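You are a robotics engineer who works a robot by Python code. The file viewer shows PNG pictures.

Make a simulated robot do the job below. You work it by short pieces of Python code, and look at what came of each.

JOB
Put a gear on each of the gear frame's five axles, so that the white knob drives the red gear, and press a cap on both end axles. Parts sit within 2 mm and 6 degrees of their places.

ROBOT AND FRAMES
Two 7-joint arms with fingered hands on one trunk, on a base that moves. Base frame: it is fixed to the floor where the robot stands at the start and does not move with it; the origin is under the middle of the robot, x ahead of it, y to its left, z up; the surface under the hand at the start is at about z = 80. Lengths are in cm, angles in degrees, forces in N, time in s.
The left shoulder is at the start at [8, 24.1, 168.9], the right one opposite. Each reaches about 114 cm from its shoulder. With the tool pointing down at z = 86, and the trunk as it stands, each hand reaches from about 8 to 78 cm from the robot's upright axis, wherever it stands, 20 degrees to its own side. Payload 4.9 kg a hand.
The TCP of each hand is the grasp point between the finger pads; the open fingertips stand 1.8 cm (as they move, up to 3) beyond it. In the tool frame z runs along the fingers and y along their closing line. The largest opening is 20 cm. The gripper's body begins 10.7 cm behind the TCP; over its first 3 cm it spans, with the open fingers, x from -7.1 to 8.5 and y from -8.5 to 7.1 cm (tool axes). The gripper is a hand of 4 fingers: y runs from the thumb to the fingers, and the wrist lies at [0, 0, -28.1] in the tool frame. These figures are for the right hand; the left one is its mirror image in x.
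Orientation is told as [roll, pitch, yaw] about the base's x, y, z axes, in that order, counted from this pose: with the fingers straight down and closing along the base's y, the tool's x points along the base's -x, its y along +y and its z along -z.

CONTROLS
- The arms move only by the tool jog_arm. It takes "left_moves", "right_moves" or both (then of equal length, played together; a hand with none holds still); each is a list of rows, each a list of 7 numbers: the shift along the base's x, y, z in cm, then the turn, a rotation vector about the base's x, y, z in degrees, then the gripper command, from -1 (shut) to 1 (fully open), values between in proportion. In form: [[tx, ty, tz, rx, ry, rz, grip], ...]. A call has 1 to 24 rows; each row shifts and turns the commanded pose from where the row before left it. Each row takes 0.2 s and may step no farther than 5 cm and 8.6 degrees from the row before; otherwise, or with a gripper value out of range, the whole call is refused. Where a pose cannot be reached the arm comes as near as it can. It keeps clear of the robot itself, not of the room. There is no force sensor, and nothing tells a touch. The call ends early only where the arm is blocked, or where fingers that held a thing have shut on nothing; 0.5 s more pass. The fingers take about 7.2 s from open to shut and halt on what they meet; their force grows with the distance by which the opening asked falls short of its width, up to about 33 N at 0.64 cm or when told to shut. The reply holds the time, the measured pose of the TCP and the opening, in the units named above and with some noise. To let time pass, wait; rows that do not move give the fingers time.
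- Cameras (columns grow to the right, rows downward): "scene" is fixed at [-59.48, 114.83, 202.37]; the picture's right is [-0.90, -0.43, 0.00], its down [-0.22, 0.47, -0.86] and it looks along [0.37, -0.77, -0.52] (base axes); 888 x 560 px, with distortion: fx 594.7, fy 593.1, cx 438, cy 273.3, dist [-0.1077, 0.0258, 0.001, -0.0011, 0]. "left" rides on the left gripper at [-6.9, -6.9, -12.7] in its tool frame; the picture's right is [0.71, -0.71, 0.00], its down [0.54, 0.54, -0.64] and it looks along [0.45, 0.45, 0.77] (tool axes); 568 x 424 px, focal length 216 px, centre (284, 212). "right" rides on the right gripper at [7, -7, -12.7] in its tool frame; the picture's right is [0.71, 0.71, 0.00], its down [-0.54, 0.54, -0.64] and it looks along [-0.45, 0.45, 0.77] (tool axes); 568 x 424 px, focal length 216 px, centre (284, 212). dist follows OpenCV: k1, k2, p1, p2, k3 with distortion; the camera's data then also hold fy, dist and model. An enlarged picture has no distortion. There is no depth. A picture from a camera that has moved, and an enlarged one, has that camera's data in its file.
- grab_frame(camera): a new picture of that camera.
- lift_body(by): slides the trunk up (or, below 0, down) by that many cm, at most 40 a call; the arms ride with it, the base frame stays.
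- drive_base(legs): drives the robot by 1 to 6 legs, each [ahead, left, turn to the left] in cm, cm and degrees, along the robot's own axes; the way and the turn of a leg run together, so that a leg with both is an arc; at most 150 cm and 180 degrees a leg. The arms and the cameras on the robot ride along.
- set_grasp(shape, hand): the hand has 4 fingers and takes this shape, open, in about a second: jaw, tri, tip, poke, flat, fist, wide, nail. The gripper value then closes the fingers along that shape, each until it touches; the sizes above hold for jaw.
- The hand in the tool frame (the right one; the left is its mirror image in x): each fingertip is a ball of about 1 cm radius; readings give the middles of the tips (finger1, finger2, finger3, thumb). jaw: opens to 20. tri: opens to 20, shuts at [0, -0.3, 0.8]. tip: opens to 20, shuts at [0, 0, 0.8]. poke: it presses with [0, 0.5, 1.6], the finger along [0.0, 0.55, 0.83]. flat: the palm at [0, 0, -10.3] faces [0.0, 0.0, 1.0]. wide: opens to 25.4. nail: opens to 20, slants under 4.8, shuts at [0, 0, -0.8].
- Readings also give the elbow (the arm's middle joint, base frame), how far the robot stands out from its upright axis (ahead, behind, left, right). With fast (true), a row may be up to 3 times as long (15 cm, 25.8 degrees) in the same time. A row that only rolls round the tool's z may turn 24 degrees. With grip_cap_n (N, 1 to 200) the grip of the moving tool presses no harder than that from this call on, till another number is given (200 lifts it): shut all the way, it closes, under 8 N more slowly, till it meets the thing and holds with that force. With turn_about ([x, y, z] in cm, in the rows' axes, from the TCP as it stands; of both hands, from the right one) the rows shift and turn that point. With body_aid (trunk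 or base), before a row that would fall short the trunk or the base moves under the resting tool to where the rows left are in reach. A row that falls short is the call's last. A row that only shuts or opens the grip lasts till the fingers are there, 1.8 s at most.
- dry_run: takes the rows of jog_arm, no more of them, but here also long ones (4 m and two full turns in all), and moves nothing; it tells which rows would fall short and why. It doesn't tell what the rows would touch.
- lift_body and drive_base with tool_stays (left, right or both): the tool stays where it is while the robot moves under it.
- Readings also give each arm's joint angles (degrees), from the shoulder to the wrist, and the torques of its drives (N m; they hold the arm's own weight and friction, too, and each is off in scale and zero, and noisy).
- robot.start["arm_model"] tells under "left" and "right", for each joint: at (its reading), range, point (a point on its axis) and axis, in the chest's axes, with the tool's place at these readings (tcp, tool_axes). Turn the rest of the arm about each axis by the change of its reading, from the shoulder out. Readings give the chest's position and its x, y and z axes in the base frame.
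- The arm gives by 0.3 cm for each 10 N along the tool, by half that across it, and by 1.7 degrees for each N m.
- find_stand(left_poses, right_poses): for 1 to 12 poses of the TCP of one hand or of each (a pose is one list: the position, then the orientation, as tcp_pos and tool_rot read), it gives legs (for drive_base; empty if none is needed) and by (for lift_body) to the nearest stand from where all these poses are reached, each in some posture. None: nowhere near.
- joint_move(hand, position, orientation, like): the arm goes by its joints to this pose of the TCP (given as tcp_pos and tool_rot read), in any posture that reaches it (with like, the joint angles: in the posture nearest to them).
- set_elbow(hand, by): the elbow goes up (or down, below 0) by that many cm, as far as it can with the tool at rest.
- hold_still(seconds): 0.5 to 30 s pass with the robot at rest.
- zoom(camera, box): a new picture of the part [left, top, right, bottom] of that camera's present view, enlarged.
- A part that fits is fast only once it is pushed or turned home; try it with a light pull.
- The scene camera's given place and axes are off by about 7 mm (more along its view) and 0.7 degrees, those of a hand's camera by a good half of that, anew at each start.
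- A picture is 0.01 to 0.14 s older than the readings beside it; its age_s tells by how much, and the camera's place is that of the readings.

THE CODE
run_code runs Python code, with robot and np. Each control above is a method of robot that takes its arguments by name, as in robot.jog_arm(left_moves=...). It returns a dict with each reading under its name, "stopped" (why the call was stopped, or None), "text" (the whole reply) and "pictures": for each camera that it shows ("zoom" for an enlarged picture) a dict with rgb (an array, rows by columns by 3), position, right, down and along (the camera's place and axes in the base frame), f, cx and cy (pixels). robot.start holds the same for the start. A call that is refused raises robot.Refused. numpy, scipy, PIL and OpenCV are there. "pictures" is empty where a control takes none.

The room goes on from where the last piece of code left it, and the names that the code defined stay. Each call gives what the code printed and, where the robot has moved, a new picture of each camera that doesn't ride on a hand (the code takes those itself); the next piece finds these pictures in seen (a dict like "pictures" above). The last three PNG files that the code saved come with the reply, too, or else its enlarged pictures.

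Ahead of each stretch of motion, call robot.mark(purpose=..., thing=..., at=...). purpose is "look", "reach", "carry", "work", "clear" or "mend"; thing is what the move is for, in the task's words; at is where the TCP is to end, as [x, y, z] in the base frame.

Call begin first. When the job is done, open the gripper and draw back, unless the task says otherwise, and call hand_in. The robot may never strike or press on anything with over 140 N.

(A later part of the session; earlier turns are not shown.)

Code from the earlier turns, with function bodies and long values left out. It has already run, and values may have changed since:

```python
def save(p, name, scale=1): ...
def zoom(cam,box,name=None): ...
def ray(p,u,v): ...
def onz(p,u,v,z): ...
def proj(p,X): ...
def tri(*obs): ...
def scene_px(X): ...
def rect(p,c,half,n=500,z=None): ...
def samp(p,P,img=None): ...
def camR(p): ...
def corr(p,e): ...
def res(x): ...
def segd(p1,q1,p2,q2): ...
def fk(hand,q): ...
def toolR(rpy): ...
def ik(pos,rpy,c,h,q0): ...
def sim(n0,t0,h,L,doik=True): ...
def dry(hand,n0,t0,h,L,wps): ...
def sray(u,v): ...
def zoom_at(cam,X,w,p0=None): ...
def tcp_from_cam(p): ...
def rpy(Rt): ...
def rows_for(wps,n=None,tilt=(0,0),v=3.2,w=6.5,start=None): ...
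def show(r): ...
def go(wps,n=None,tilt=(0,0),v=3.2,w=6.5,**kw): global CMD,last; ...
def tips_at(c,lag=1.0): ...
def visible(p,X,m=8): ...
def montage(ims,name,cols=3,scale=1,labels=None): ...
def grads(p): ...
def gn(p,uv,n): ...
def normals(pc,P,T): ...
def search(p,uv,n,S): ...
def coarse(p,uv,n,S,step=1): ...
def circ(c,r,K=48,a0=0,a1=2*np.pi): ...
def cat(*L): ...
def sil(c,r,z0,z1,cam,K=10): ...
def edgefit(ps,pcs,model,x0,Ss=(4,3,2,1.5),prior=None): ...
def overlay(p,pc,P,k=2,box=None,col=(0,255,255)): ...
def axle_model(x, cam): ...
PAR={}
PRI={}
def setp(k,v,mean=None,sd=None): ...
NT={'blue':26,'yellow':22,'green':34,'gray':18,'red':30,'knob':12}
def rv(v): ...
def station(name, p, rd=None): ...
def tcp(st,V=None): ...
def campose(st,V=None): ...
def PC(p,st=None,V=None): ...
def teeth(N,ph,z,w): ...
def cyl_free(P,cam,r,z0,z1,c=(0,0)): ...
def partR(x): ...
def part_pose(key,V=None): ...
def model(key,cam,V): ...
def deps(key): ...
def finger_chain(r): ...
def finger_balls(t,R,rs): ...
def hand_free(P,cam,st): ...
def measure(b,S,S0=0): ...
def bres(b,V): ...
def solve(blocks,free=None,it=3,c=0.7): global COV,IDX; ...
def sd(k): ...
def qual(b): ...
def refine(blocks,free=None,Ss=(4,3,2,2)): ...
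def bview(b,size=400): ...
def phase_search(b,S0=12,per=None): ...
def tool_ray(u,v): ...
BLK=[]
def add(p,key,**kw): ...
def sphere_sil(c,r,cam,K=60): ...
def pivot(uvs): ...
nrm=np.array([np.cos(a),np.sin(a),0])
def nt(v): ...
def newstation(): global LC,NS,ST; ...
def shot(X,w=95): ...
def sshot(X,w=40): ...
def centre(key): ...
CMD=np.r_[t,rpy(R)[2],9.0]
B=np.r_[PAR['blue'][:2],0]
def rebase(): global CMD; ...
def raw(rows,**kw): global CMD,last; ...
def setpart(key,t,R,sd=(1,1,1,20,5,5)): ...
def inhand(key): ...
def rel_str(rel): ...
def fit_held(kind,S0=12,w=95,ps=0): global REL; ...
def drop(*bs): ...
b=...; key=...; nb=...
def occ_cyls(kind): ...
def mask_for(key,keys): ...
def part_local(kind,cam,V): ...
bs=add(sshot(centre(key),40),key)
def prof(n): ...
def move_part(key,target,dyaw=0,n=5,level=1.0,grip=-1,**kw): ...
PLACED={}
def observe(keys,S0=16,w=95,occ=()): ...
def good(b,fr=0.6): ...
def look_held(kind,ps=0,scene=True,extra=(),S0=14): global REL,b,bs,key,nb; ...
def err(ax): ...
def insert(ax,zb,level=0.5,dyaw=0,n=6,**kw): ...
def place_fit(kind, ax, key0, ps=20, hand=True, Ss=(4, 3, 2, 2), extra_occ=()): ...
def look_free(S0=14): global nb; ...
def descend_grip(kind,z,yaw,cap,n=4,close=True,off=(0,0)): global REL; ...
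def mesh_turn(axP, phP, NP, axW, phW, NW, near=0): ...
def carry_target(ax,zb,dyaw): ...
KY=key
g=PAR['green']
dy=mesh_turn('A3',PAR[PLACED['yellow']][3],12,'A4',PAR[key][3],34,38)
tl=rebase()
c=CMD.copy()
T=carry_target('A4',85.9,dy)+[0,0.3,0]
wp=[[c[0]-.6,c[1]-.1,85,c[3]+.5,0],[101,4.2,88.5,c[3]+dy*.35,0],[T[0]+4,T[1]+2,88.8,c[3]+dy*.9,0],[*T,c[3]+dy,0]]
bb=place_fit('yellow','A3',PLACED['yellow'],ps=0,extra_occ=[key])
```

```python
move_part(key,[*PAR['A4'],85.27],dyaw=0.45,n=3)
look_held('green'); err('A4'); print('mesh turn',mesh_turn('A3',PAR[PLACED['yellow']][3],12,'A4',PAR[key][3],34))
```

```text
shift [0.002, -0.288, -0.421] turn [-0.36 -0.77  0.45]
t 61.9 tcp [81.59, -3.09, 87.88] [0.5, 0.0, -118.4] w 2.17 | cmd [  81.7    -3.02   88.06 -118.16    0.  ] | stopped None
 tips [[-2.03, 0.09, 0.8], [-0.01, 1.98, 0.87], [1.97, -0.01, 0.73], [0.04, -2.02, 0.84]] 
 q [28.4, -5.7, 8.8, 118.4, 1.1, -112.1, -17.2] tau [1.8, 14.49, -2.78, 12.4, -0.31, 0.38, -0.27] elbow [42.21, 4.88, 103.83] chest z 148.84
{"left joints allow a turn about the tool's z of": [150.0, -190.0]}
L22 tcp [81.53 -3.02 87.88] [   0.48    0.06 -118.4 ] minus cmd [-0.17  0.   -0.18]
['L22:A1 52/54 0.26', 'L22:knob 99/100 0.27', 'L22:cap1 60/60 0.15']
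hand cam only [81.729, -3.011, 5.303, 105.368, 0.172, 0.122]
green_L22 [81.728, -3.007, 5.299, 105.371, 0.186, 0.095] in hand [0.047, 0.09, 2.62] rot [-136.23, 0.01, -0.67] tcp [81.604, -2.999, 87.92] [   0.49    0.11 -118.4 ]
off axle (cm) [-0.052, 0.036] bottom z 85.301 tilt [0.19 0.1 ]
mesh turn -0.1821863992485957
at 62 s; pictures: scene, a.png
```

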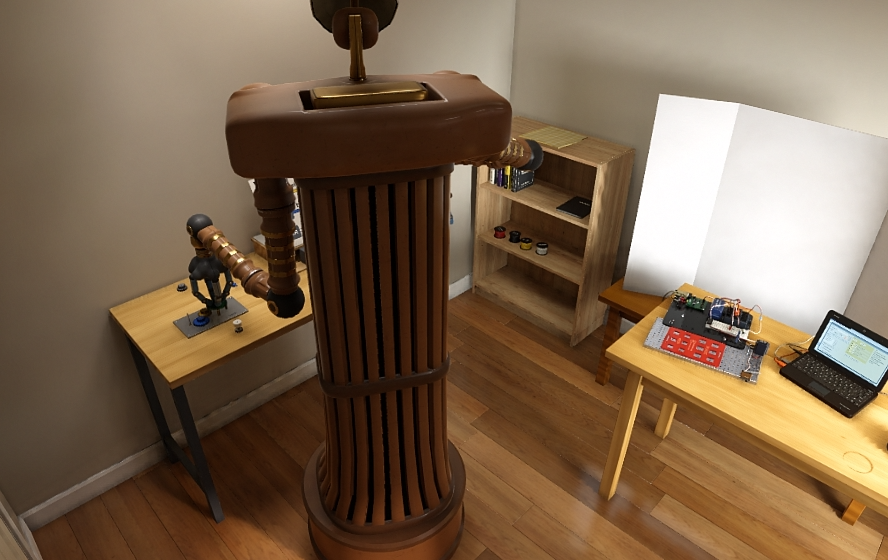

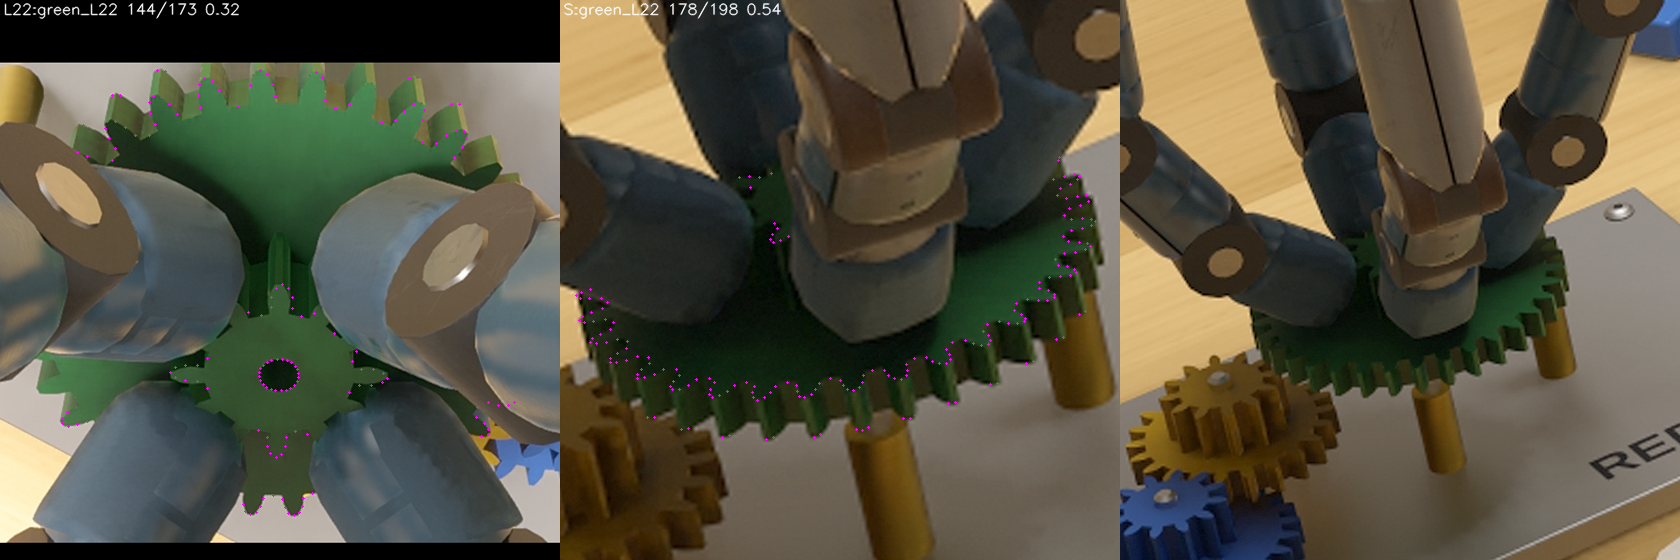

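```python
def running(ax,zb): return abs(PAR[key][2]+PAR['zt'][0]-zb)<0.18 and np.linalg.norm(PAR[key][:2]-PAR[ax])<0.06 and np.linalg.norm(PAR[key][4:])<1.5 and good(b)
insert('A4',84.15,level=0,n=6)
look_held('green',S0=20); err('A4'); m=mesh_turn('A3',PAR[PLACED['yellow']][3],12,'A4',PAR[key][3],34); print('mesh turn',m)
if running('A4',84.15) and abs(m)<0.6:
    insert('A4',82.98,level=0,n=5,dyaw=m)
    look_held('green',S0=20); err('A4')
```

```text
shift [0.052, -0.036, -1.151] turn [0. 0. 0.]
t 63.4 tcp [81.76, -3.07, 86.83] [0.5, 0.0, -118.4] w 2.15 | cmd [  81.75   -3.06   86.91 -118.16    0.  ] | stopped None
 tips [[-1.94, -0.03, 0.8], [-0.01, 1.98, 0.87], [1.97, -0.01, 0.73], [0.04, -2.02, 0.84]] 
 q [28.4, -6.0, 8.8, 117.1, 1.2, -110.4, -17.2] tau [1.78, 14.93, -2.91, 12.15, -0.29, 0.21, -0.21] elbow [41.78, 5.05, 103.82] chest z 148.84
{"left joints allow a turn about the tool's z of": [150.0, -190.0]}
L23 tcp [81.67 -3.07 86.81] [   0.53    0.09 -118.37] minus cmd [-0.08 -0.02 -0.1 ]
['L23:A1 48/52 0.26', 'L23:knob 97/100 0.23', 'L23:cap1 60/60 0.13']
hand cam only [81.769, -3.033, 4.167, 105.137, 0.076, -0.069]
green_L23 [81.779, -3.029, 4.147, 105.139, 0.109, -0.173] in hand [0.047, 0.087, 2.621] rot [-136.45, 0.08, -0.4] tcp [81.658, -3.022, 86.77] [   0.5     0.1  -118.41]
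off axle (cm) [0.001, 0.014] bottom z 84.15 tilt [ 0.11 -0.17]
mesh turn 0.055565816651562905
shift [-0.001, -0.014, -1.17] turn [0.   0.   0.06]
t 64.7 tcp [81.81, -3.15, 85.71] [0.5, 0.0, -118.4] w 2.15 | cmd [  81.75   -3.07   85.74 -118.11    0.  ] | stopped None
 tips [[-1.94, -0.03, 0.8], [-0.01, 1.98, 0.87], [1.97, -0.01, 0.73], [0.04, -2.02, 0.84]] 
 q [28.3, -6.4, 8.7, 115.8, 1.2, -108.8, -17.1] tau [0.98, 14.25, -3.32, 11.98, -0.09, -0.02, -0.07] elbow [41.89, 5.36, 103.95] chest z 148.85
{"left joints allow a turn about the tool's z of": [160.0, -190.0]}
L24 tcp [81.67 -3.1  85.62] [   0.47    0.05 -118.39] minus cmd [-0.08 -0.03 -0.12]
['L24:A1 44/46 0.25', 'L24:knob 95/97 0.25', 'L24:cap1 60/60 0.11']
hand cam only [81.785, -3.052, 3.061, 105.126, 0.142, -0.622]
green_L24 [81.783, -3.052, 3.066, 105.138, 0.201, -0.606] in hand [0.045, 0.07, 2.595] rot [-136.45, 0.37, -0.04] tcp [81.679, -3.052, 85.663] [   0.48    0.09 -118.41]
off axle (cm) [0.006, -0.009] bottom z 83.068 tilt [ 0.2  -0.61]
at 65 s; pictures: scene, a.png
```

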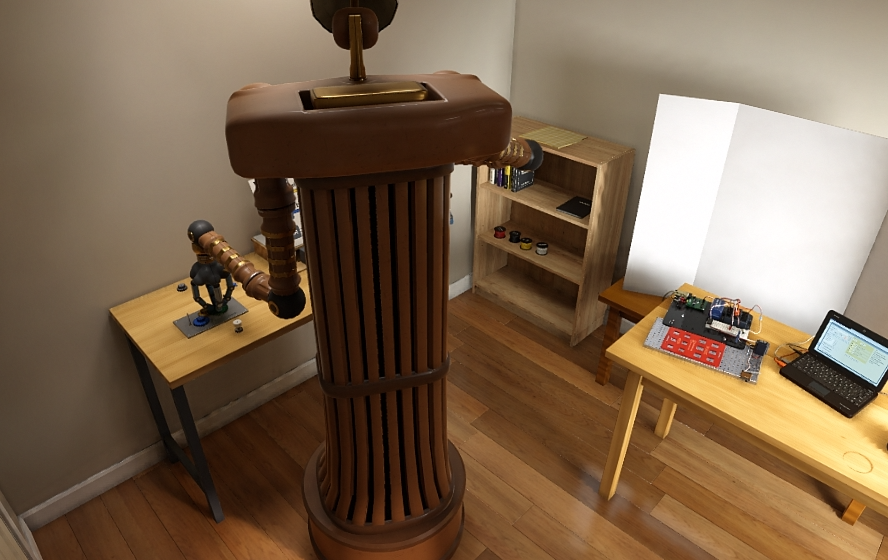

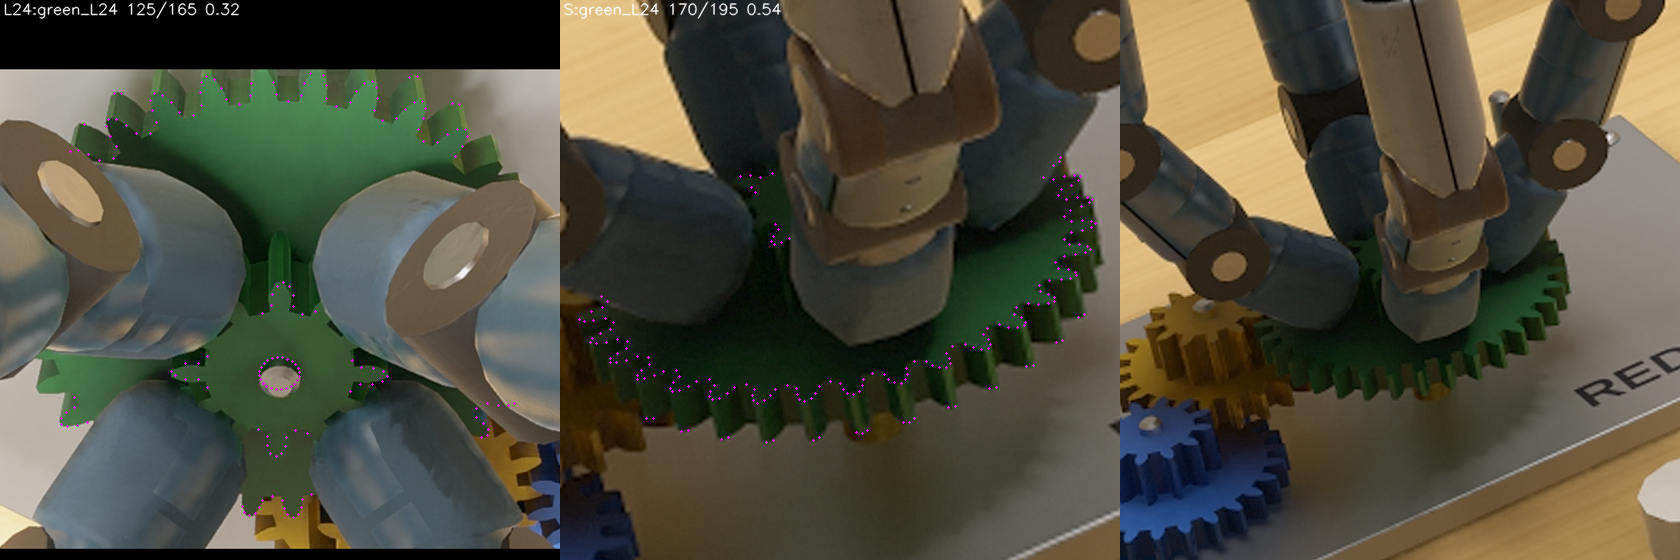

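```python
KG=key; g=PAR['red']
m=mesh_turn('A4',PAR[KG][3],12,'A5',g[3],30,0); print('red needs a turn of',m); PG=-113-m
tl=rebase()
robot.mark(purpose='clear',thing='green gear',at=[CMD[0],CMD[1],88])
raw([[0,0,-0.08,0,0,0,-1],[0,0,0,0,0,0,-0.66]]); c=CMD.copy()
robot.mark(purpose='reach',thing='red gear',at=[g[0],g[1],82.5])
wp=[[c[0],c[1],87.5,c[3],3.4],[78,-4.8,88.4,c[3],3.4],[69,-19.5,87.2,PG,3.4],[g[0],g[1],84.7,PG,3.4]]
rows,Q=rows_for(wp,n=14,tilt=tl); d=robot.dry_run(left_moves=rows); print(d['text'][:100])
if 'every row is in reach' in d:
    go(wp,n=14,tilt=tl)
    PLACED['green']=KG; look_free(20); print(PAR['red'])
    bb=place_fit('green','A4',KG)+place_fit('yellow','A3',PLACED['yellow'])+place_fit('blue','A2',PLACED['blue'])
    montage([bview(x,400) for x in nb+bb],'a.png',4)
```

```text
red needs a turn of 1.8611696071861026
t 66.3 tcp [81.72, -3.0, 85.58] [0.5, 0.0, -118.4] w 3.74 | cmd [  81.68   -3.05   85.58 -118.41    3.4 ] | stopped None
 tips [[-2.53, 0.05, 0.72], [0.01, 2.36, 0.73], [2.57, 0.02, 0.72], [0.05, -2.55, 0.69]] 
 q [28.3, -6.4, 8.7, 115.7, 1.2, -108.7, -17.1] tau [1.1, 14.92, -2.83, 12.36, -0.31, 0.3, -0.28] elbow [41.89, 5.36, 103.95] chest z 148.84
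{"left joints allow a turn about the tool's z of": [160.0, -190.0]}
every row is in reach
left fingertips at the last pose, as now bent (base frame): [[66.0, -24.8, 84.
t 69.6 tcp [66.97, -22.75, 84.71] [0.6, 0.1, -115.0] w 3.32 | cmd [  66.88  -22.69   84.7  -114.86    3.4 ] | stopped None
 tips [[-2.58, -0.03, 0.81], [-0.02, 2.76, 0.81], [2.71, 0.07, 0.9], [0.0, -2.66, 0.73]] 
 q [15.4, -11.7, -12.8, 119.1, -2.9, -107.0, 19.2] tau [2.25, 11.4, -2.7, 13.02, -0.22, 0.38, -0.22] elbow [37.79, 6.16, 104.28] chest z 148.82
{"left joints allow a turn about the tool's z of": [200.0, -160.0]}
L25 tcp [ 66.95 -22.72  84.66] [   0.6     0.11 -115.01] minus cmd [ 0.07 -0.03 -0.04]
['L25:red 220/226 0.28', 'L25:knob 95/102 0.26']
tcp [66.863, -22.65, 84.6] [   0.59    0.12 -114.97]
[ 66.9  -22.7   -0.    -0.13   0.     0.  ]
green_pL25 z 82.99 phase 102.8 tilt [-0.03  0.02] ['S:green_pL25 337/371 0.45']
yellow_pL25 z 82.0 phase -63.1 tilt [0.17 0.12] ['S:yellow_pL25 127/162 0.59']
blue_pL25 z 81.01 phase 60.1 tilt [-0.07 -0.06] ['S:blue_pL25 195/264 0.35']
at 70 s; pictures: scene, a.png
```

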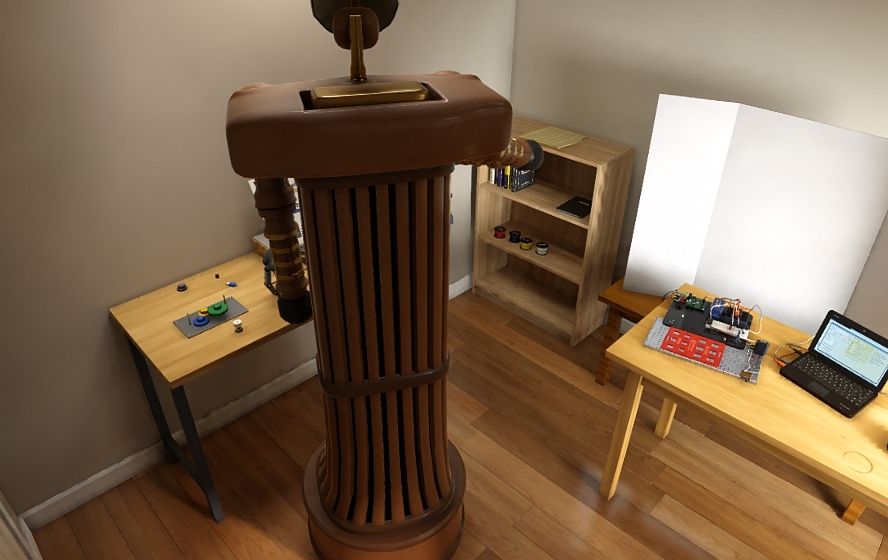

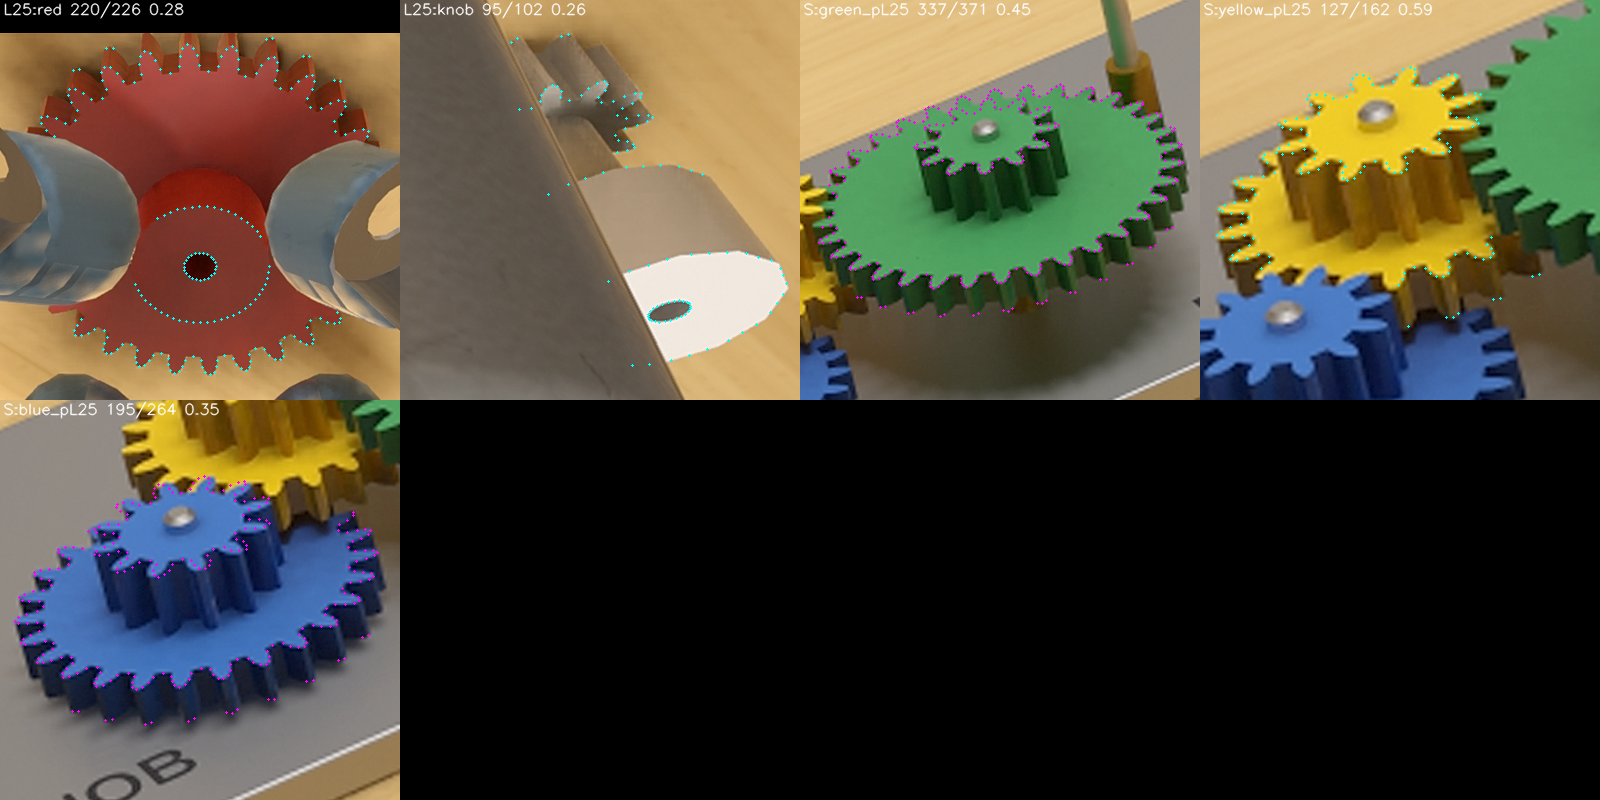

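```python
bb=place_fit('blue','A2',PLACED['blue'],ps=90)+place_fit('yellow','A3',PLACED['yellow'],ps=40)
robot.mark(purpose='reach',thing='red gear',at=[*PAR['red'][:2],82.5])
descend_grip('red',82.41,PG,9)
look_held('red',ps=12,scene=False)
bb=place_fit('green','A4',PLACED['green'])+place_fit('yellow','A3',PLACED['yellow'],ps=40)+place_fit('blue','A2',PLACED['blue'],ps=60)
```

```text
blue_pL25 z 81.01 phase 87.7 tilt [-0.06 -0.03] ['S:blue_pL25 217/263 0.47']
yellow_pL25 z 82.0 phase -63.0 tilt [0.26 0.06] ['S:yellow_pL25 131/162 0.58']
t 72.0 tcp [66.93, -22.84, 82.75] [-0.4, 0.1, -114.9] w 1.88 | cmd [  66.9   -22.7    82.41 -114.86    0.  ] | stopped None
 tips [[-1.76, 0.0, 0.86], [-0.04, 1.75, 0.8], [1.81, -0.02, 0.79], [-0.06, -1.89, 0.79]] 
 q [15.5, -11.6, -12.7, 116.1, -2.5, -104.9, 19.3] tau [1.87, 11.52, -3.3, 10.12, -0.21, 0.57, -0.2] elbow [37.61, 5.93, 104.35] chest z 148.82
{"left joints allow a turn about the tool's z of": [200.0, -160.0]}
L26 tcp [ 66.91 -22.8   82.64] [  -0.34    0.09 -114.91] minus cmd [ 0.01 -0.11  0.23]
['L26:knob 132/156 0.35']
hand cam only [66.889, -22.759, 0.025, -0.474, -0.045, 0.208]
red_L26 [66.89, -22.761, 0.03, -0.468, -0.046, 0.208] in hand [0.03, 0.008, 2.545] rot [114.43, -0.19, 0.16] tcp [66.882, -22.794, 82.577] [  -0.33    0.06 -114.9 ]
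green_pL26 z 82.99 phase 102.8 tilt [-0.03  0.02] ['S:green_pL26 335/371 0.45']
yellow_pL26 z 82.0 phase -63.1 tilt [0.24 0.09] ['S:yellow_pL26 132/162 0.59']
blue_pL26 z 81.01 phase 87.7 tilt [-0.07 -0.03] ['S:blue_pL26 219/263 0.47']
at 72 s; pictures: scene, a.png
```

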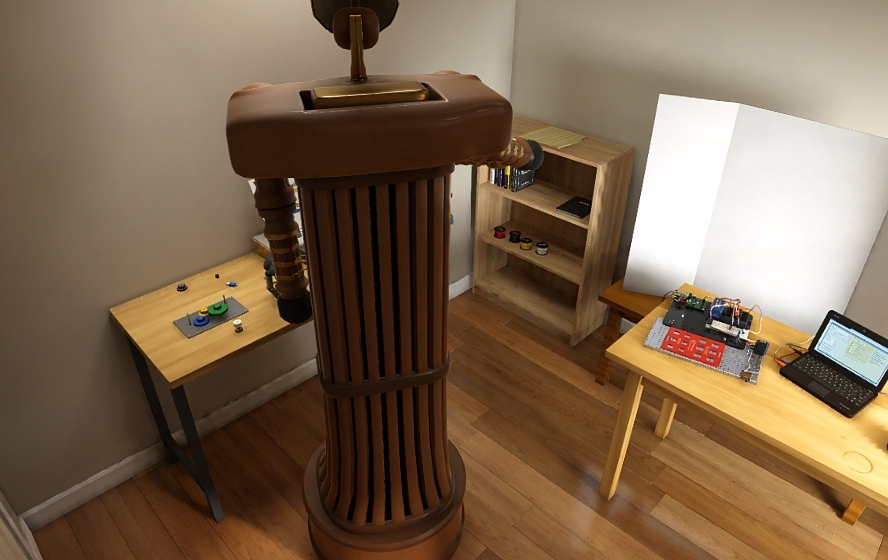

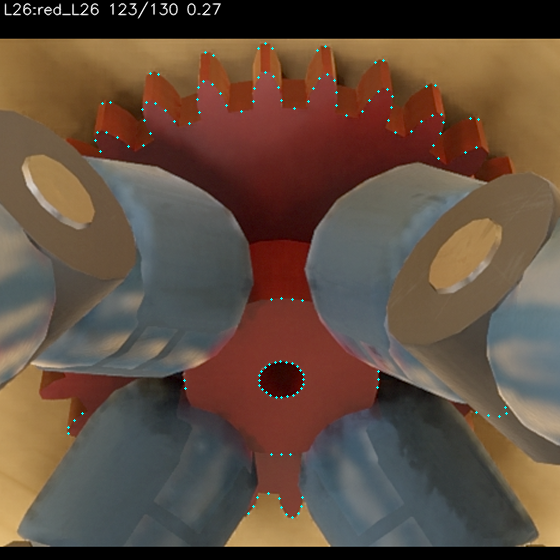

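```python
def phases(kind,ax):
    # wheel and pinion phases, each fitted alone
    k=PLACED[kind]; out={}; x0=PAR[k].copy(); p=sshot(centre(k),40); a=PAR[ax].copy(); zb=x0[2]+PAR['zt'][0]
    m0=mask_for(k,[v for kk,v in PLACED.items() if kk!=kind]); bl=[]
    for nm,per,sel in (('wheel',360/NT[kind],lambda P:P[:,2]<zb+1.2),('pinion',30,lambda P:P[:,2]>zb+1.2)):
        k2=kind+'_t'+nm; setp(k2,x0,sd=[.01,.01,.01,20,.1,.1])
        b_=dict(p=p,key=k2,mask=lambda P,cam,sel=sel:m0(P,cam)&sel(P)&(np.linalg.norm(P[:,:2]-a,axis=1)>0.4))
        phase_search(b_,1,per); refine([b_],[k2],(3,2,2)); out[nm]=PAR[k2][3]; bl.append(b_)
    cands=out['wheel']+np.arange(-NT[kind]//4,NT[kind]//4+1)*360/NT[kind]; e=abs((cands-out['pinion']+15)%30-15)
    print(kind,out,[qual(x) for x in bl],'best',cands[np.argsort(e)[:3]],np.sort(e)[:3]); PAR[k][3]=cands[e.argmin()]; PRI[k][0][3]=PAR[k][3]
    return out,bl
ims=[]; PH={}
for kind,ax in (('green','A4'),('yellow','A3'),('blue','A2')):
    PH[kind],bl=phases(kind,ax); ims+=[bview(x,500) for x in bl]
montage(ims,'a.png',3); save(sshot([*PAR['A3'],82.5],40),'b.png',1.5)
```

```text
green {'wheel': np.float64(102.85394023891797), 'pinion': np.float64(101.1837219839994)} ['S:green_twheel 268/275 0.35', 'S:green_tpinion 82/96 0.38'] best [ 71.09 102.85  39.32] [0.09 1.67 1.86]
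yellow {'wheel': np.float64(-62.68677201369499), 'pinion': np.float64(-65.10346449251637)} ['S:yellow_twheel 70/70 0.33', 'S:yellow_tpinion 94/96 0.39'] best [ -95.41  -62.69 -128.14] [0.31 2.42 3.04]
blue {'wheel': np.float64(87.78602511099784), 'pinion': np.float64(85.37693978237249)} ['S:blue_twheel 166/168 0.31', 'S:blue_tpinion 95/96 0.33'] best [115.48 143.17  87.79] [0.1  2.21 2.41]
at 72 s; pictures: a.png, b.png
```

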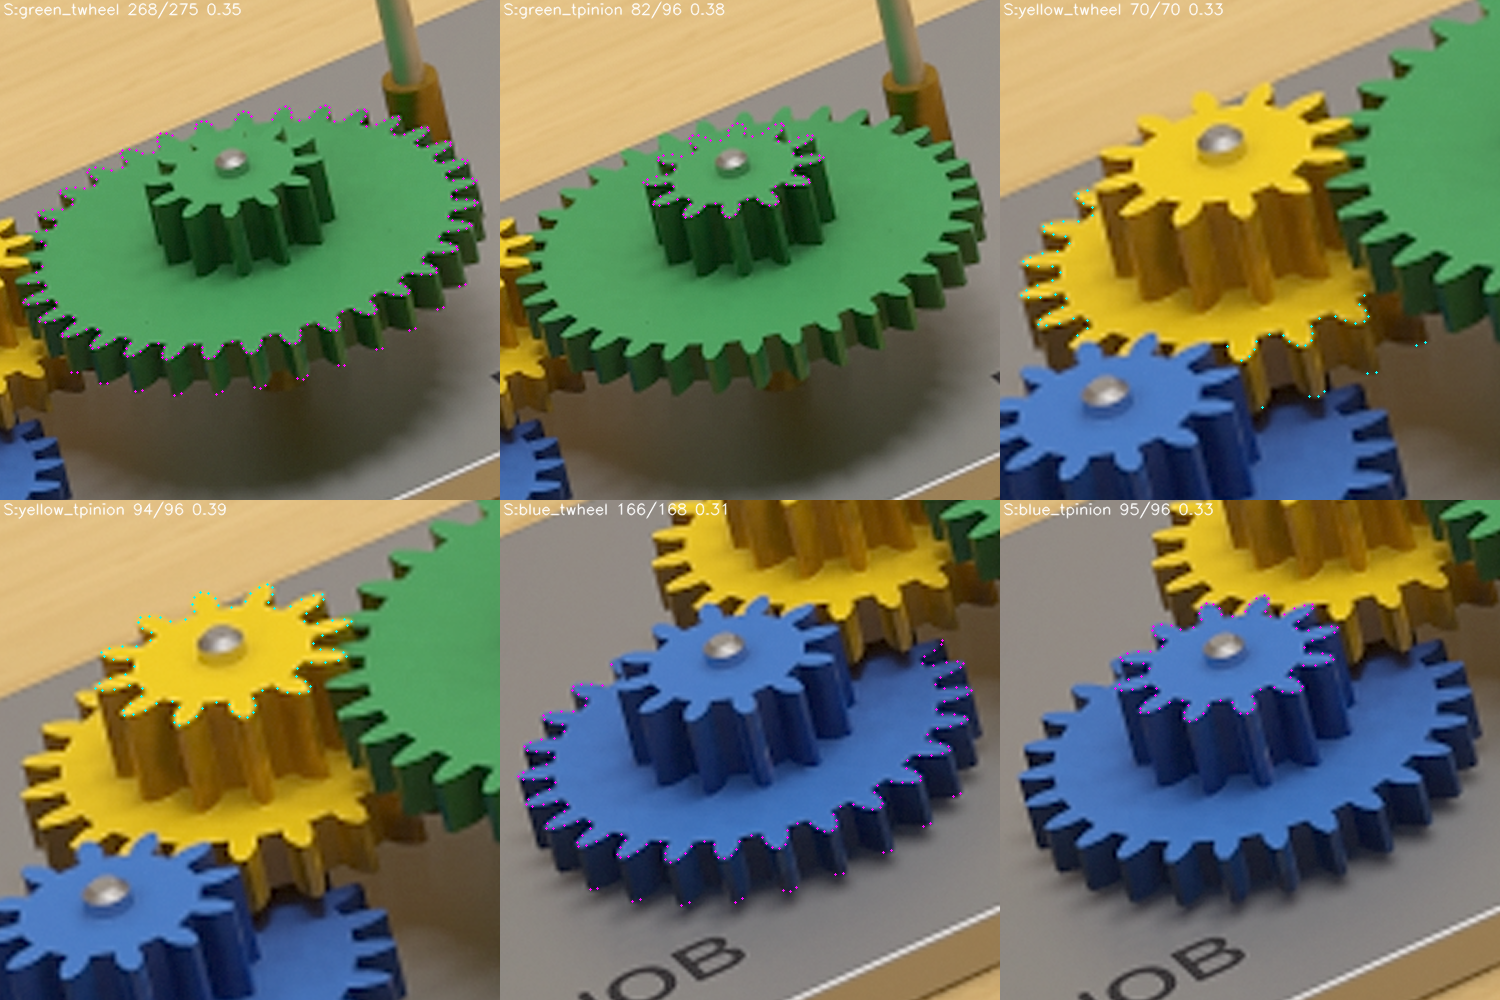

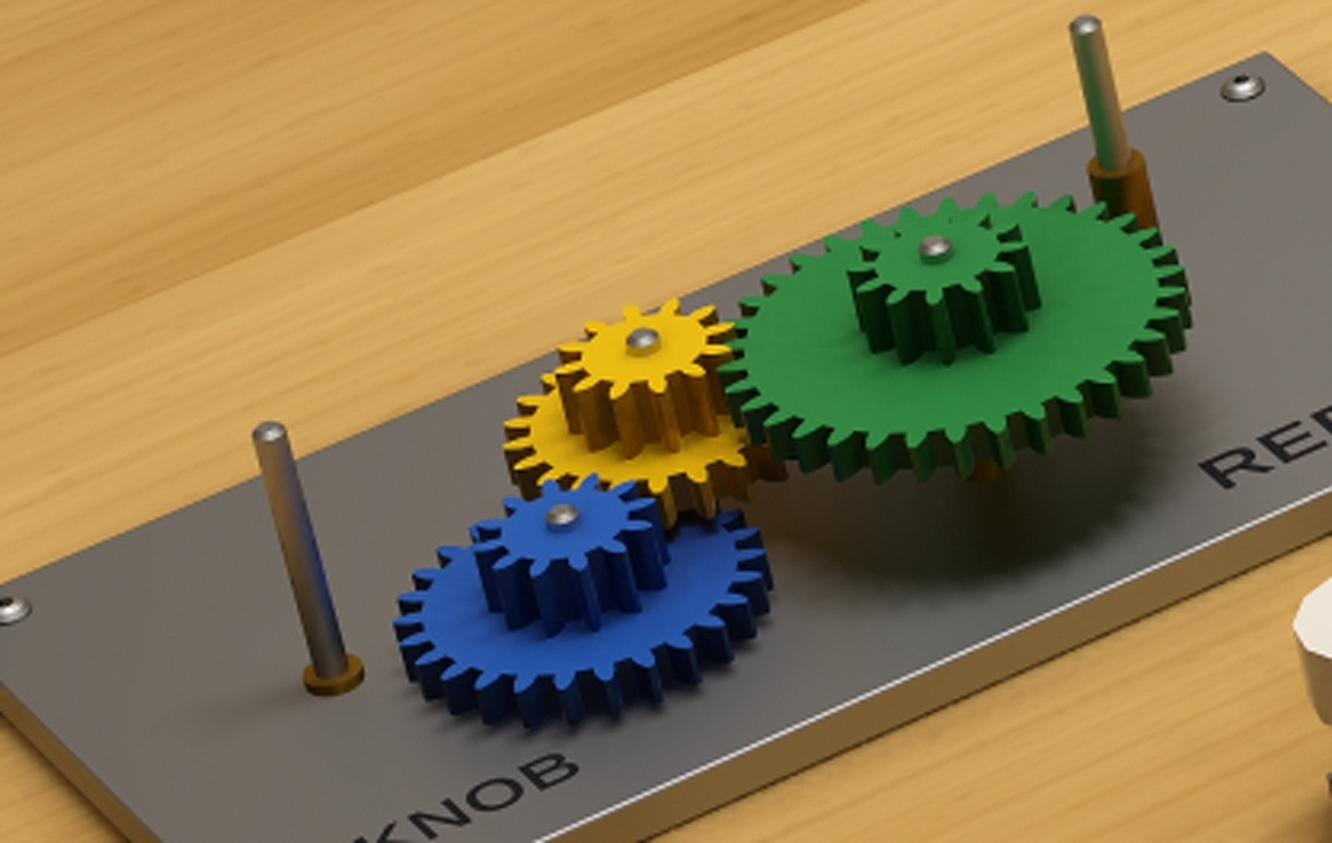

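```python
for k in [k for k in PAR if '_t' in k]: PAR.pop(k); PRI.pop(k)
robot.mark(purpose='carry',thing='red gear',at=[*PAR['A5'],86.55])
last=robot.lift_body(by=5); CMD[2]+=5; show(last)
look_held('red',ps=6,scene=False)
if good(b) and PAR[key][2]>4.5:
    dy=mesh_turn('A4',PAR[PLACED['green']][3],12,'A5',PAR[key][3],30,1); print(dy)
    tl=rebase(); c=CMD.copy(); T=carry_target('A5',87.45,dy)
    wp=[[c[0]+7,c[1]+7,90.0,c[3]+dy*.5,0],[T[0]-1.5,T[1]-1.5,90.4,c[3]+dy,0],[*T,c[3]+dy,0]]
    go(wp,n=11,tilt=-PAR[key][4:])
    look_held('red',ps=6); err('A5'); print('mesh turn',mesh_turn('A4',PAR[PLACED['green']][3],12,'A5',PAR[key][3],30)); save(LC,'l.png',1.5)
```

```text
t 73.2 tcp [66.97, -22.77, 87.32] [-0.3, 0.1, -115.0] w 1.83 | cmd [  66.9   -22.7    87.41 -114.86    0.  ] | stopped None
 tips [[-1.76, 0.0, 0.86], [0.01, 1.73, 0.73], [1.76, 0.13, 0.8], [-0.06, -1.89, 0.79]] 
 q [16.5, -11.8, -13.6, 115.8, -2.8, -104.4, 19.0] tau [1.48, 11.33, -3.17, 12.29, -0.33, 0.24, -0.21] elbow [37.45, 6.22, 109.17] chest z 153.88
L27 tcp [ 66.93 -22.72  87.32] [  -0.24    0.09 -115.02] minus cmd [ 0.04 -0.03 -0.09]
['L27:knob 112/117 0.25']
hand cam only [66.858, -22.756, 4.754, -1.479, -0.259, -0.636]
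red_L27 [66.853, -22.756, 4.765, -1.459, -0.238, -0.605] in hand [-0.015, -0.018, 2.497] rot [113.54, -0.02, 0.88] tcp [66.883, -22.757, 87.264] [  -0.23    0.06 -115.  ]
at 73 s; pictures: scene, a.png
```

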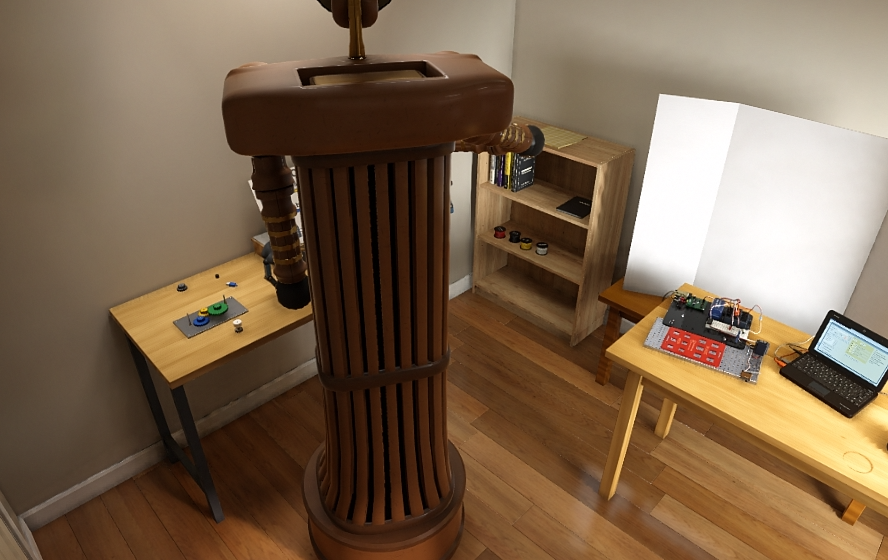

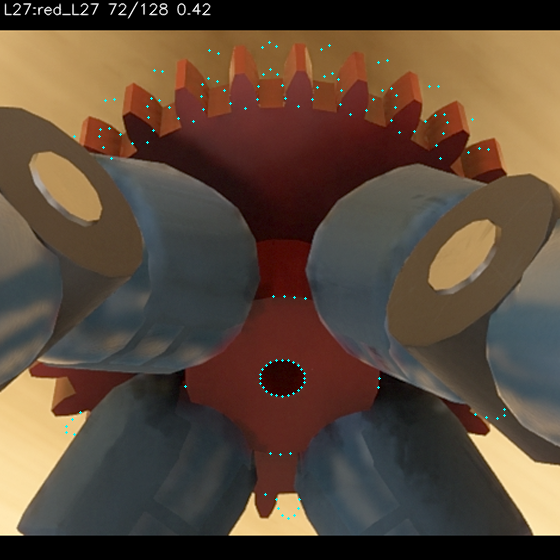

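```python
phase_search(b,4,12); refine([b],[key],(5,3,2,2)); REL=inhand(key); print(qual(b),PAR[key],rel_str(REL))
if good(b,0.8):
    dy=mesh_turn('A4',PAR[PLACED['green']][3],12,'A5',PAR[key][3],30,0); print(dy)
    tl=rebase(); c=CMD.copy(); T=carry_target('A5',87.45,dy)
    robot.mark(purpose='carry',thing='red gear',at=[*PAR['A5'],86.55])
    wp=[[c[0]+7,c[1]+7,90.0,c[3]+dy*.5,0],[T[0]-1.5,T[1]-1.5,90.3,c[3]+dy,0],[*T,c[3]+dy,0]]
    go(wp,n=11,tilt=tl)
    look_held('red',ps=12); err('A5'); print('mesh turn',mesh_turn('A4',PAR[PLACED['green']][3],12,'A5',PAR[key][3],30)); save(LC,'l.png',1.5)
```

```text
L27:red_L27 125/129 0.30 [ 66.89 -22.74   4.7   -7.47  -0.24  -0.52] in hand [0.017, 0.012, 2.562] rot [107.53, -0.05, 0.81]
-1.1522127033592682
t 75.9 tcp [82.5, -7.26, 90.17] [0.0, 0.0, -116.0] w 1.84 | cmd [  82.17   -7.24   90.01 -116.15    0.  ] | stopped None
 tips [[-1.86, 0.05, 0.71], [0.1, 1.74, 0.77], [1.79, 0.07, 0.81], [0.03, -1.8, 0.77]] 
 q [26.9, -4.3, 5.1, 113.0, 0.6, -108.6, -9.9] tau [1.13, 15.73, -2.63, 13.0, -0.26, 0.31, -0.22] elbow [43.27, 4.43, 109.01] chest z 153.84
{"left joints allow a turn about the tool's z of": [160.0, -180.0]}
L28 tcp [82.4  -7.22 90.08] [   0.01    0.01 -115.99] minus cmd [0.23 0.02 0.07]
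['L28:knob 118/119 0.17', 'L28:cap1 31/31 0.12']
hand cam only [82.292, -7.208, 7.535, -5.571, -0.112, -0.297]
red_L28 [82.304, -7.201, 7.513, -5.575, -0.085, -0.394] in hand [0.044, 0.023, 2.575] rot [110.47, 0.13, 0.42] tcp [82.266, -7.23, 90.09] [  -0.02   -0.03 -116.05]
off axle (cm) [0.12, 0.024] bottom z 87.515 tilt [-0.08 -0.39]
mesh turn -3.041588595393627
at 76 s; pictures: scene, a.png, l.png
```

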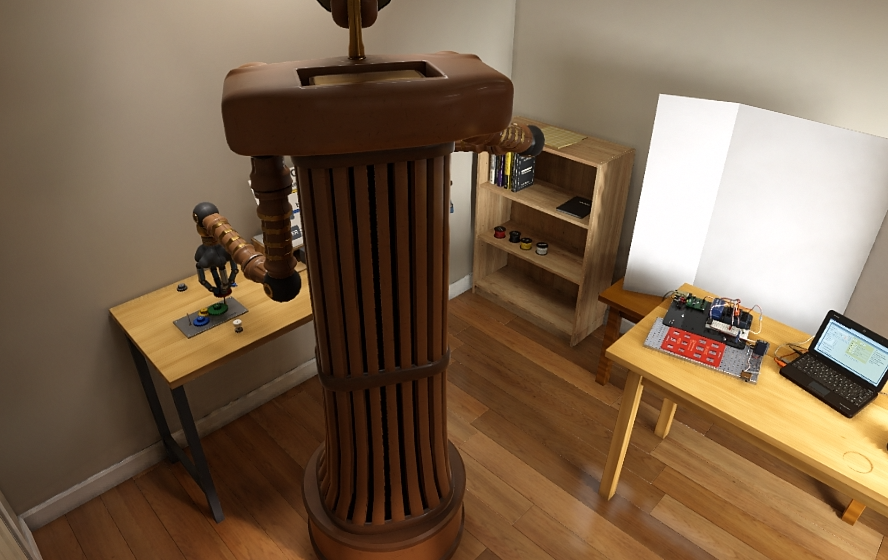

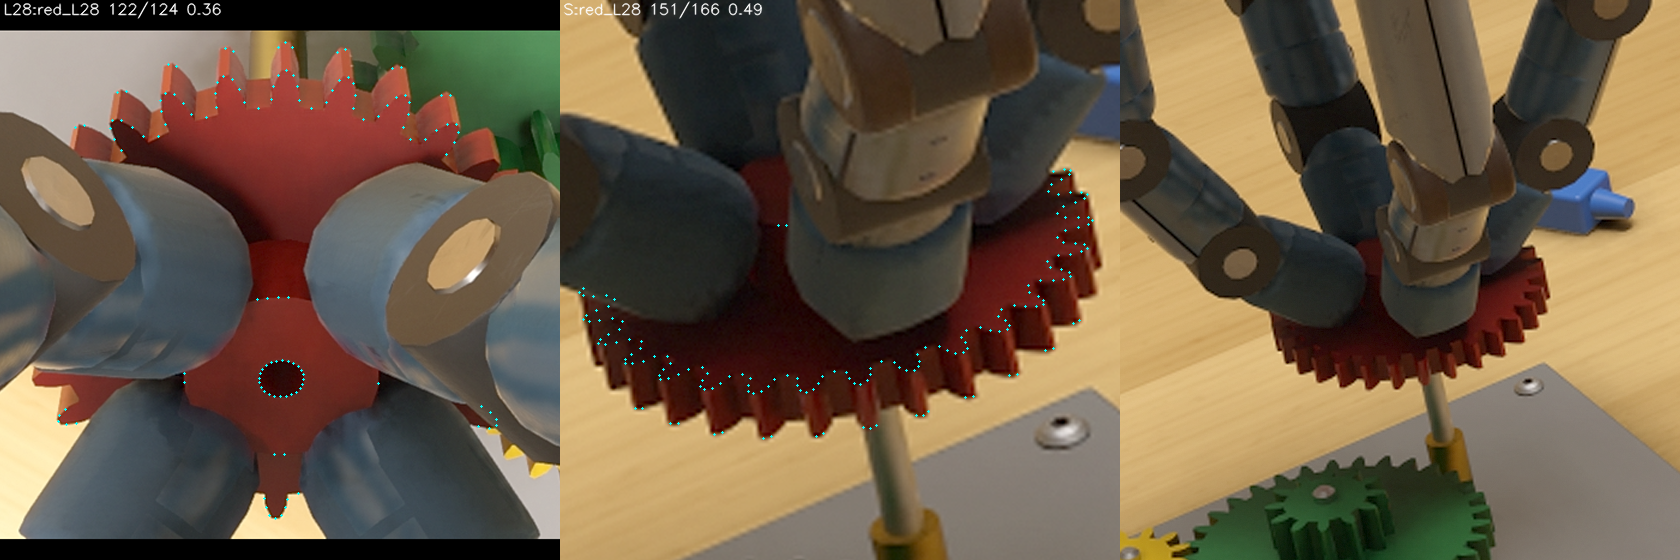

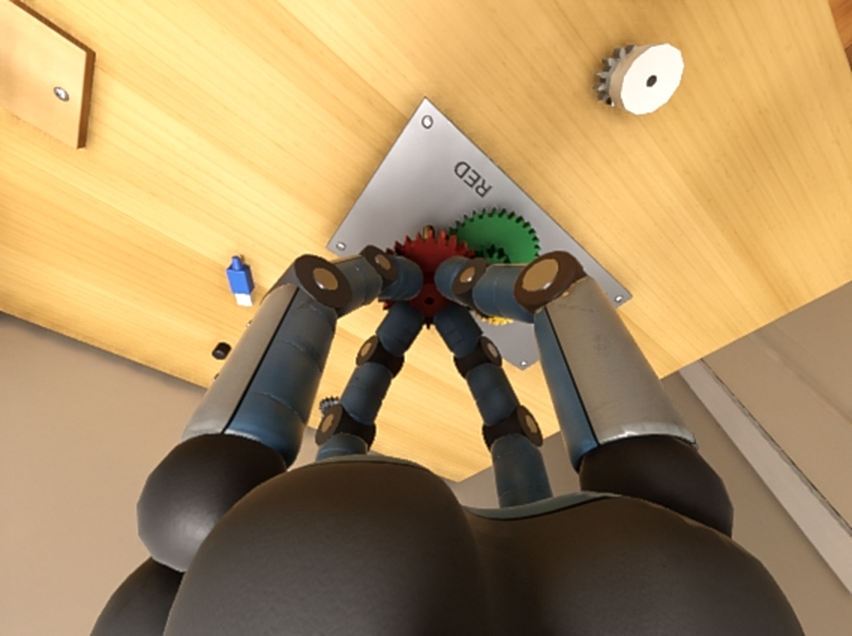

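```python
def pin(kind,ax):
    k=PLACED[kind]; x=PAR[k].copy(); x[:2]=PAR[ax]; setp(k,x,sd=[.012,.012,.01,1,.15,.15]); return k
move_part(key,[*(PAR['A5']+0.15*(PAR[key][:2]-PAR['A5'])),86.92],dyaw=-3.0,level=0.5,n=3)
look_held('red',ps=12,extra=[pin('green','A4')]); err('A5'); m=mesh_turn('A4',PAR[PLACED['green']][3],12,'A5',PAR[key][3],30); print('mesh turn',m,PAR[PLACED['green']])
```

```text
shift [-0.095, -0.02, -0.595] turn [ 0.05  0.2  -3.  ]
t 76.7 tcp [82.24, -7.31, 89.58] [-0.2, 0.1, -119.0] w 1.82 | cmd [  82.08   -7.26   89.42 -119.15    0.  ] | stopped None
 tips [[-1.86, 0.05, 0.71], [0.1, 1.74, 0.77], [1.83, -0.02, 0.84], [0.03, -1.8, 0.77]] 
 q [26.6, -4.4, 5.1, 112.3, 0.4, -107.9, -12.6] tau [1.4, 16.88, -3.29, 12.38, -0.27, 0.15, -0.27] elbow [43.14, 4.3, 109.22] chest z 153.84
{"left joints allow a turn about the tool's z of": [160.0, -180.0]}
L29 tcp [82.16 -7.27 89.55] [  -0.17    0.14 -118.96] minus cmd [ 0.08 -0.01  0.13]
['L29:knob 116/118 0.44', 'L29:green_pL26 82/83 0.52']
hand cam only [82.237, -7.21, 7.018, -6.062, -0.129, 0.456]
red_L29 [82.249, -7.21, 6.969, -6.229, -0.189, 0.442] in hand [0.077, 0.049, 2.586] rot [112.68, -0.51, -0.14] tcp [82.172, -7.263, 89.556] [  -0.16    0.13 -118.91]
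off axle (cm) [0.046, -0.0] bottom z 86.97 tilt [-0.19  0.44]
mesh turn -2.384916522872814 [81.77 -3.05  3.06 71.09 -0.01 -0.06]
at 77 s; pictures: scene, a.png
```

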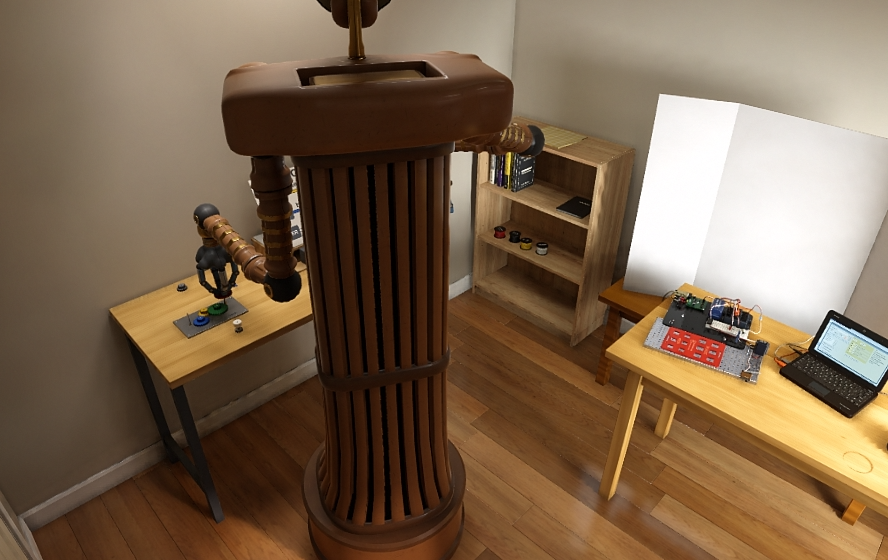

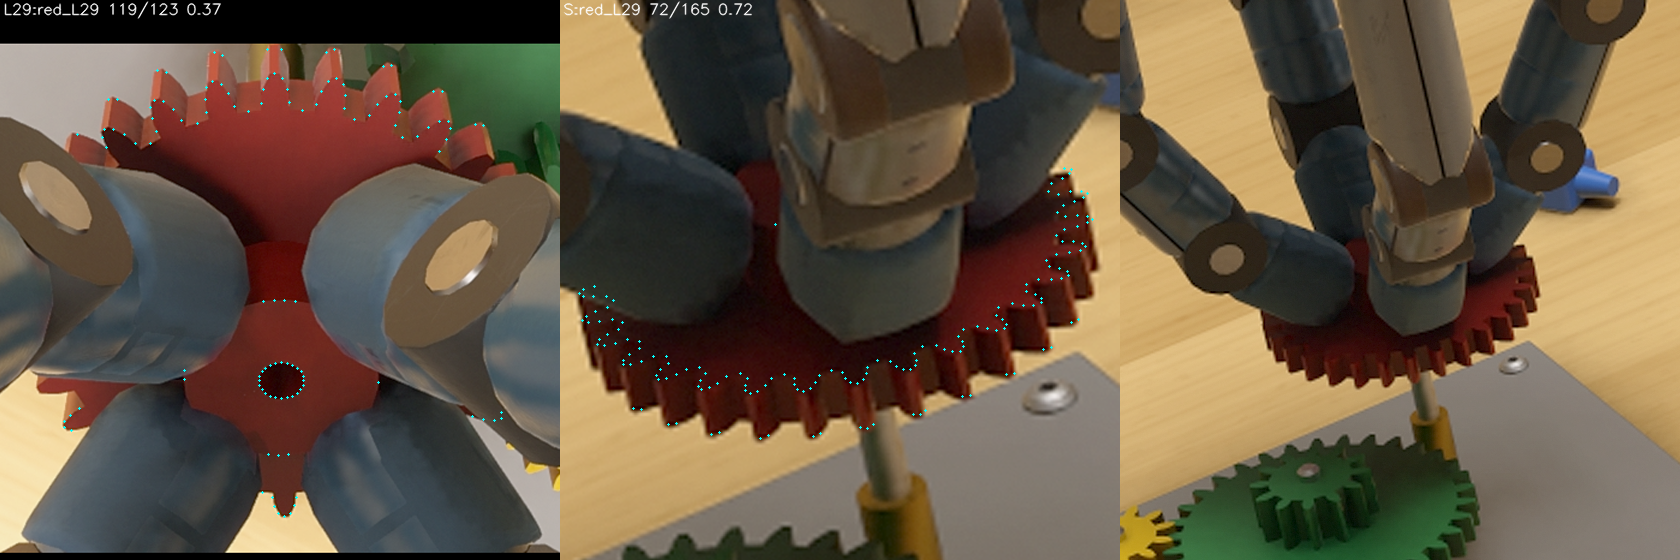

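```python
SEAT={'knob':0.995,'blue':0.995,'yellow':1.995,'green':2.995,'red':3.995}
def pin(kind,ax):
    k=PLACED[kind]; setp(k,[*PAR[ax],SEAT[kind],PAR[k][3],0,0],sd=[.012,.012,.01,1,.15,.15]); return k
for kind,ax in (('green','A4'),('yellow','A3'),('blue','A2')): pin(kind,ax)
solve(nb+[b],[key,'P'+ST],c=10); refine(nb+[b,bs],[key,'P'+ST],(4,3,2,2)); solve(BLK,it=2); REL=inhand(key)
print([qual(x) for x in nb+[b,bs]]); err('A5'); m=mesh_turn('A4',PAR[PLACED['green']][3],12,'A5',PAR[key][3],30); print('mesh turn',m,PAR[PLACED['green']])
```

```text
['L29:knob 115/118 0.17', 'L29:green_pL26 83/83 0.36', 'L29:red_L29 120/124 0.41', 'S:red_L29 142/165 0.55']
off axle (cm) [0.053, 0.012] bottom z 86.937 tilt [-0.06  0.37]
mesh turn -2.390433526097695 [81.79 -3.03  2.99 71.09  0.02 -0.03]
at 77 s; pictures: none, as the robot has not moved
```

```python
insert('A5',85.1,level=0,n=7,dyaw=m)
look_held('red',ps=12,S0=20,extra=[PLACED['green']]); err('A5'); m=mesh_turn('A4',PAR[PLACED['green']][3],12,'A5',PAR[key][3],30); print('mesh turn',m,PAR[PLACED['green']])
```

```text
shift [-0.055, -0.009, -1.837] turn [ 0.    0.   -2.39]
t 78.6 tcp [82.08, -7.22, 87.68] [-0.4, -0.3, -121.2] w 1.79 | cmd [  82.02   -7.27   87.58 -121.54    0.  ] | stopped None
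 tips [[-1.86, 0.05, 0.71], [-0.01, 1.82, 0.78], [1.8, 0.05, 0.82], [0.03, -1.8, 0.77]] 
 q [26.5, -4.9, 5.3, 110.2, 0.7, -105.5, -14.9] tau [0.83, 15.19, -4.27, 11.83, 0.08, 0.34, -0.24] elbow [42.94, 4.03, 109.01] chest z 153.84
{"left joints allow a turn about the tool's z of": [160.0, -190.0]}
L30 tcp [82.13 -7.16 87.66] [  -0.32   -0.25 -121.21] minus cmd [0.11 0.11 0.08]
['L30:knob 118/119 0.20', 'L30:green_pL26 71/79 0.43']
hand cam only [82.197, -7.25, 5.124, -11.059, -0.89, 0.626]
red_L30 [82.201, -7.246, 5.124, -11.043, -0.816, 0.595] in hand [0.039, 0.078, 2.585] rot [110.17, -0.77, 0.22] tcp [82.131, -7.237, 87.711] [  -0.31   -0.23 -121.21]
off axle (cm) [-0.006, -0.029] bottom z 85.125 tilt [-0.82  0.6 ]
mesh turn 2.4193938389756937 [81.79 -3.03  2.99 71.09 -0.03  0.04]
at 79 s; pictures: scene, a.png
```

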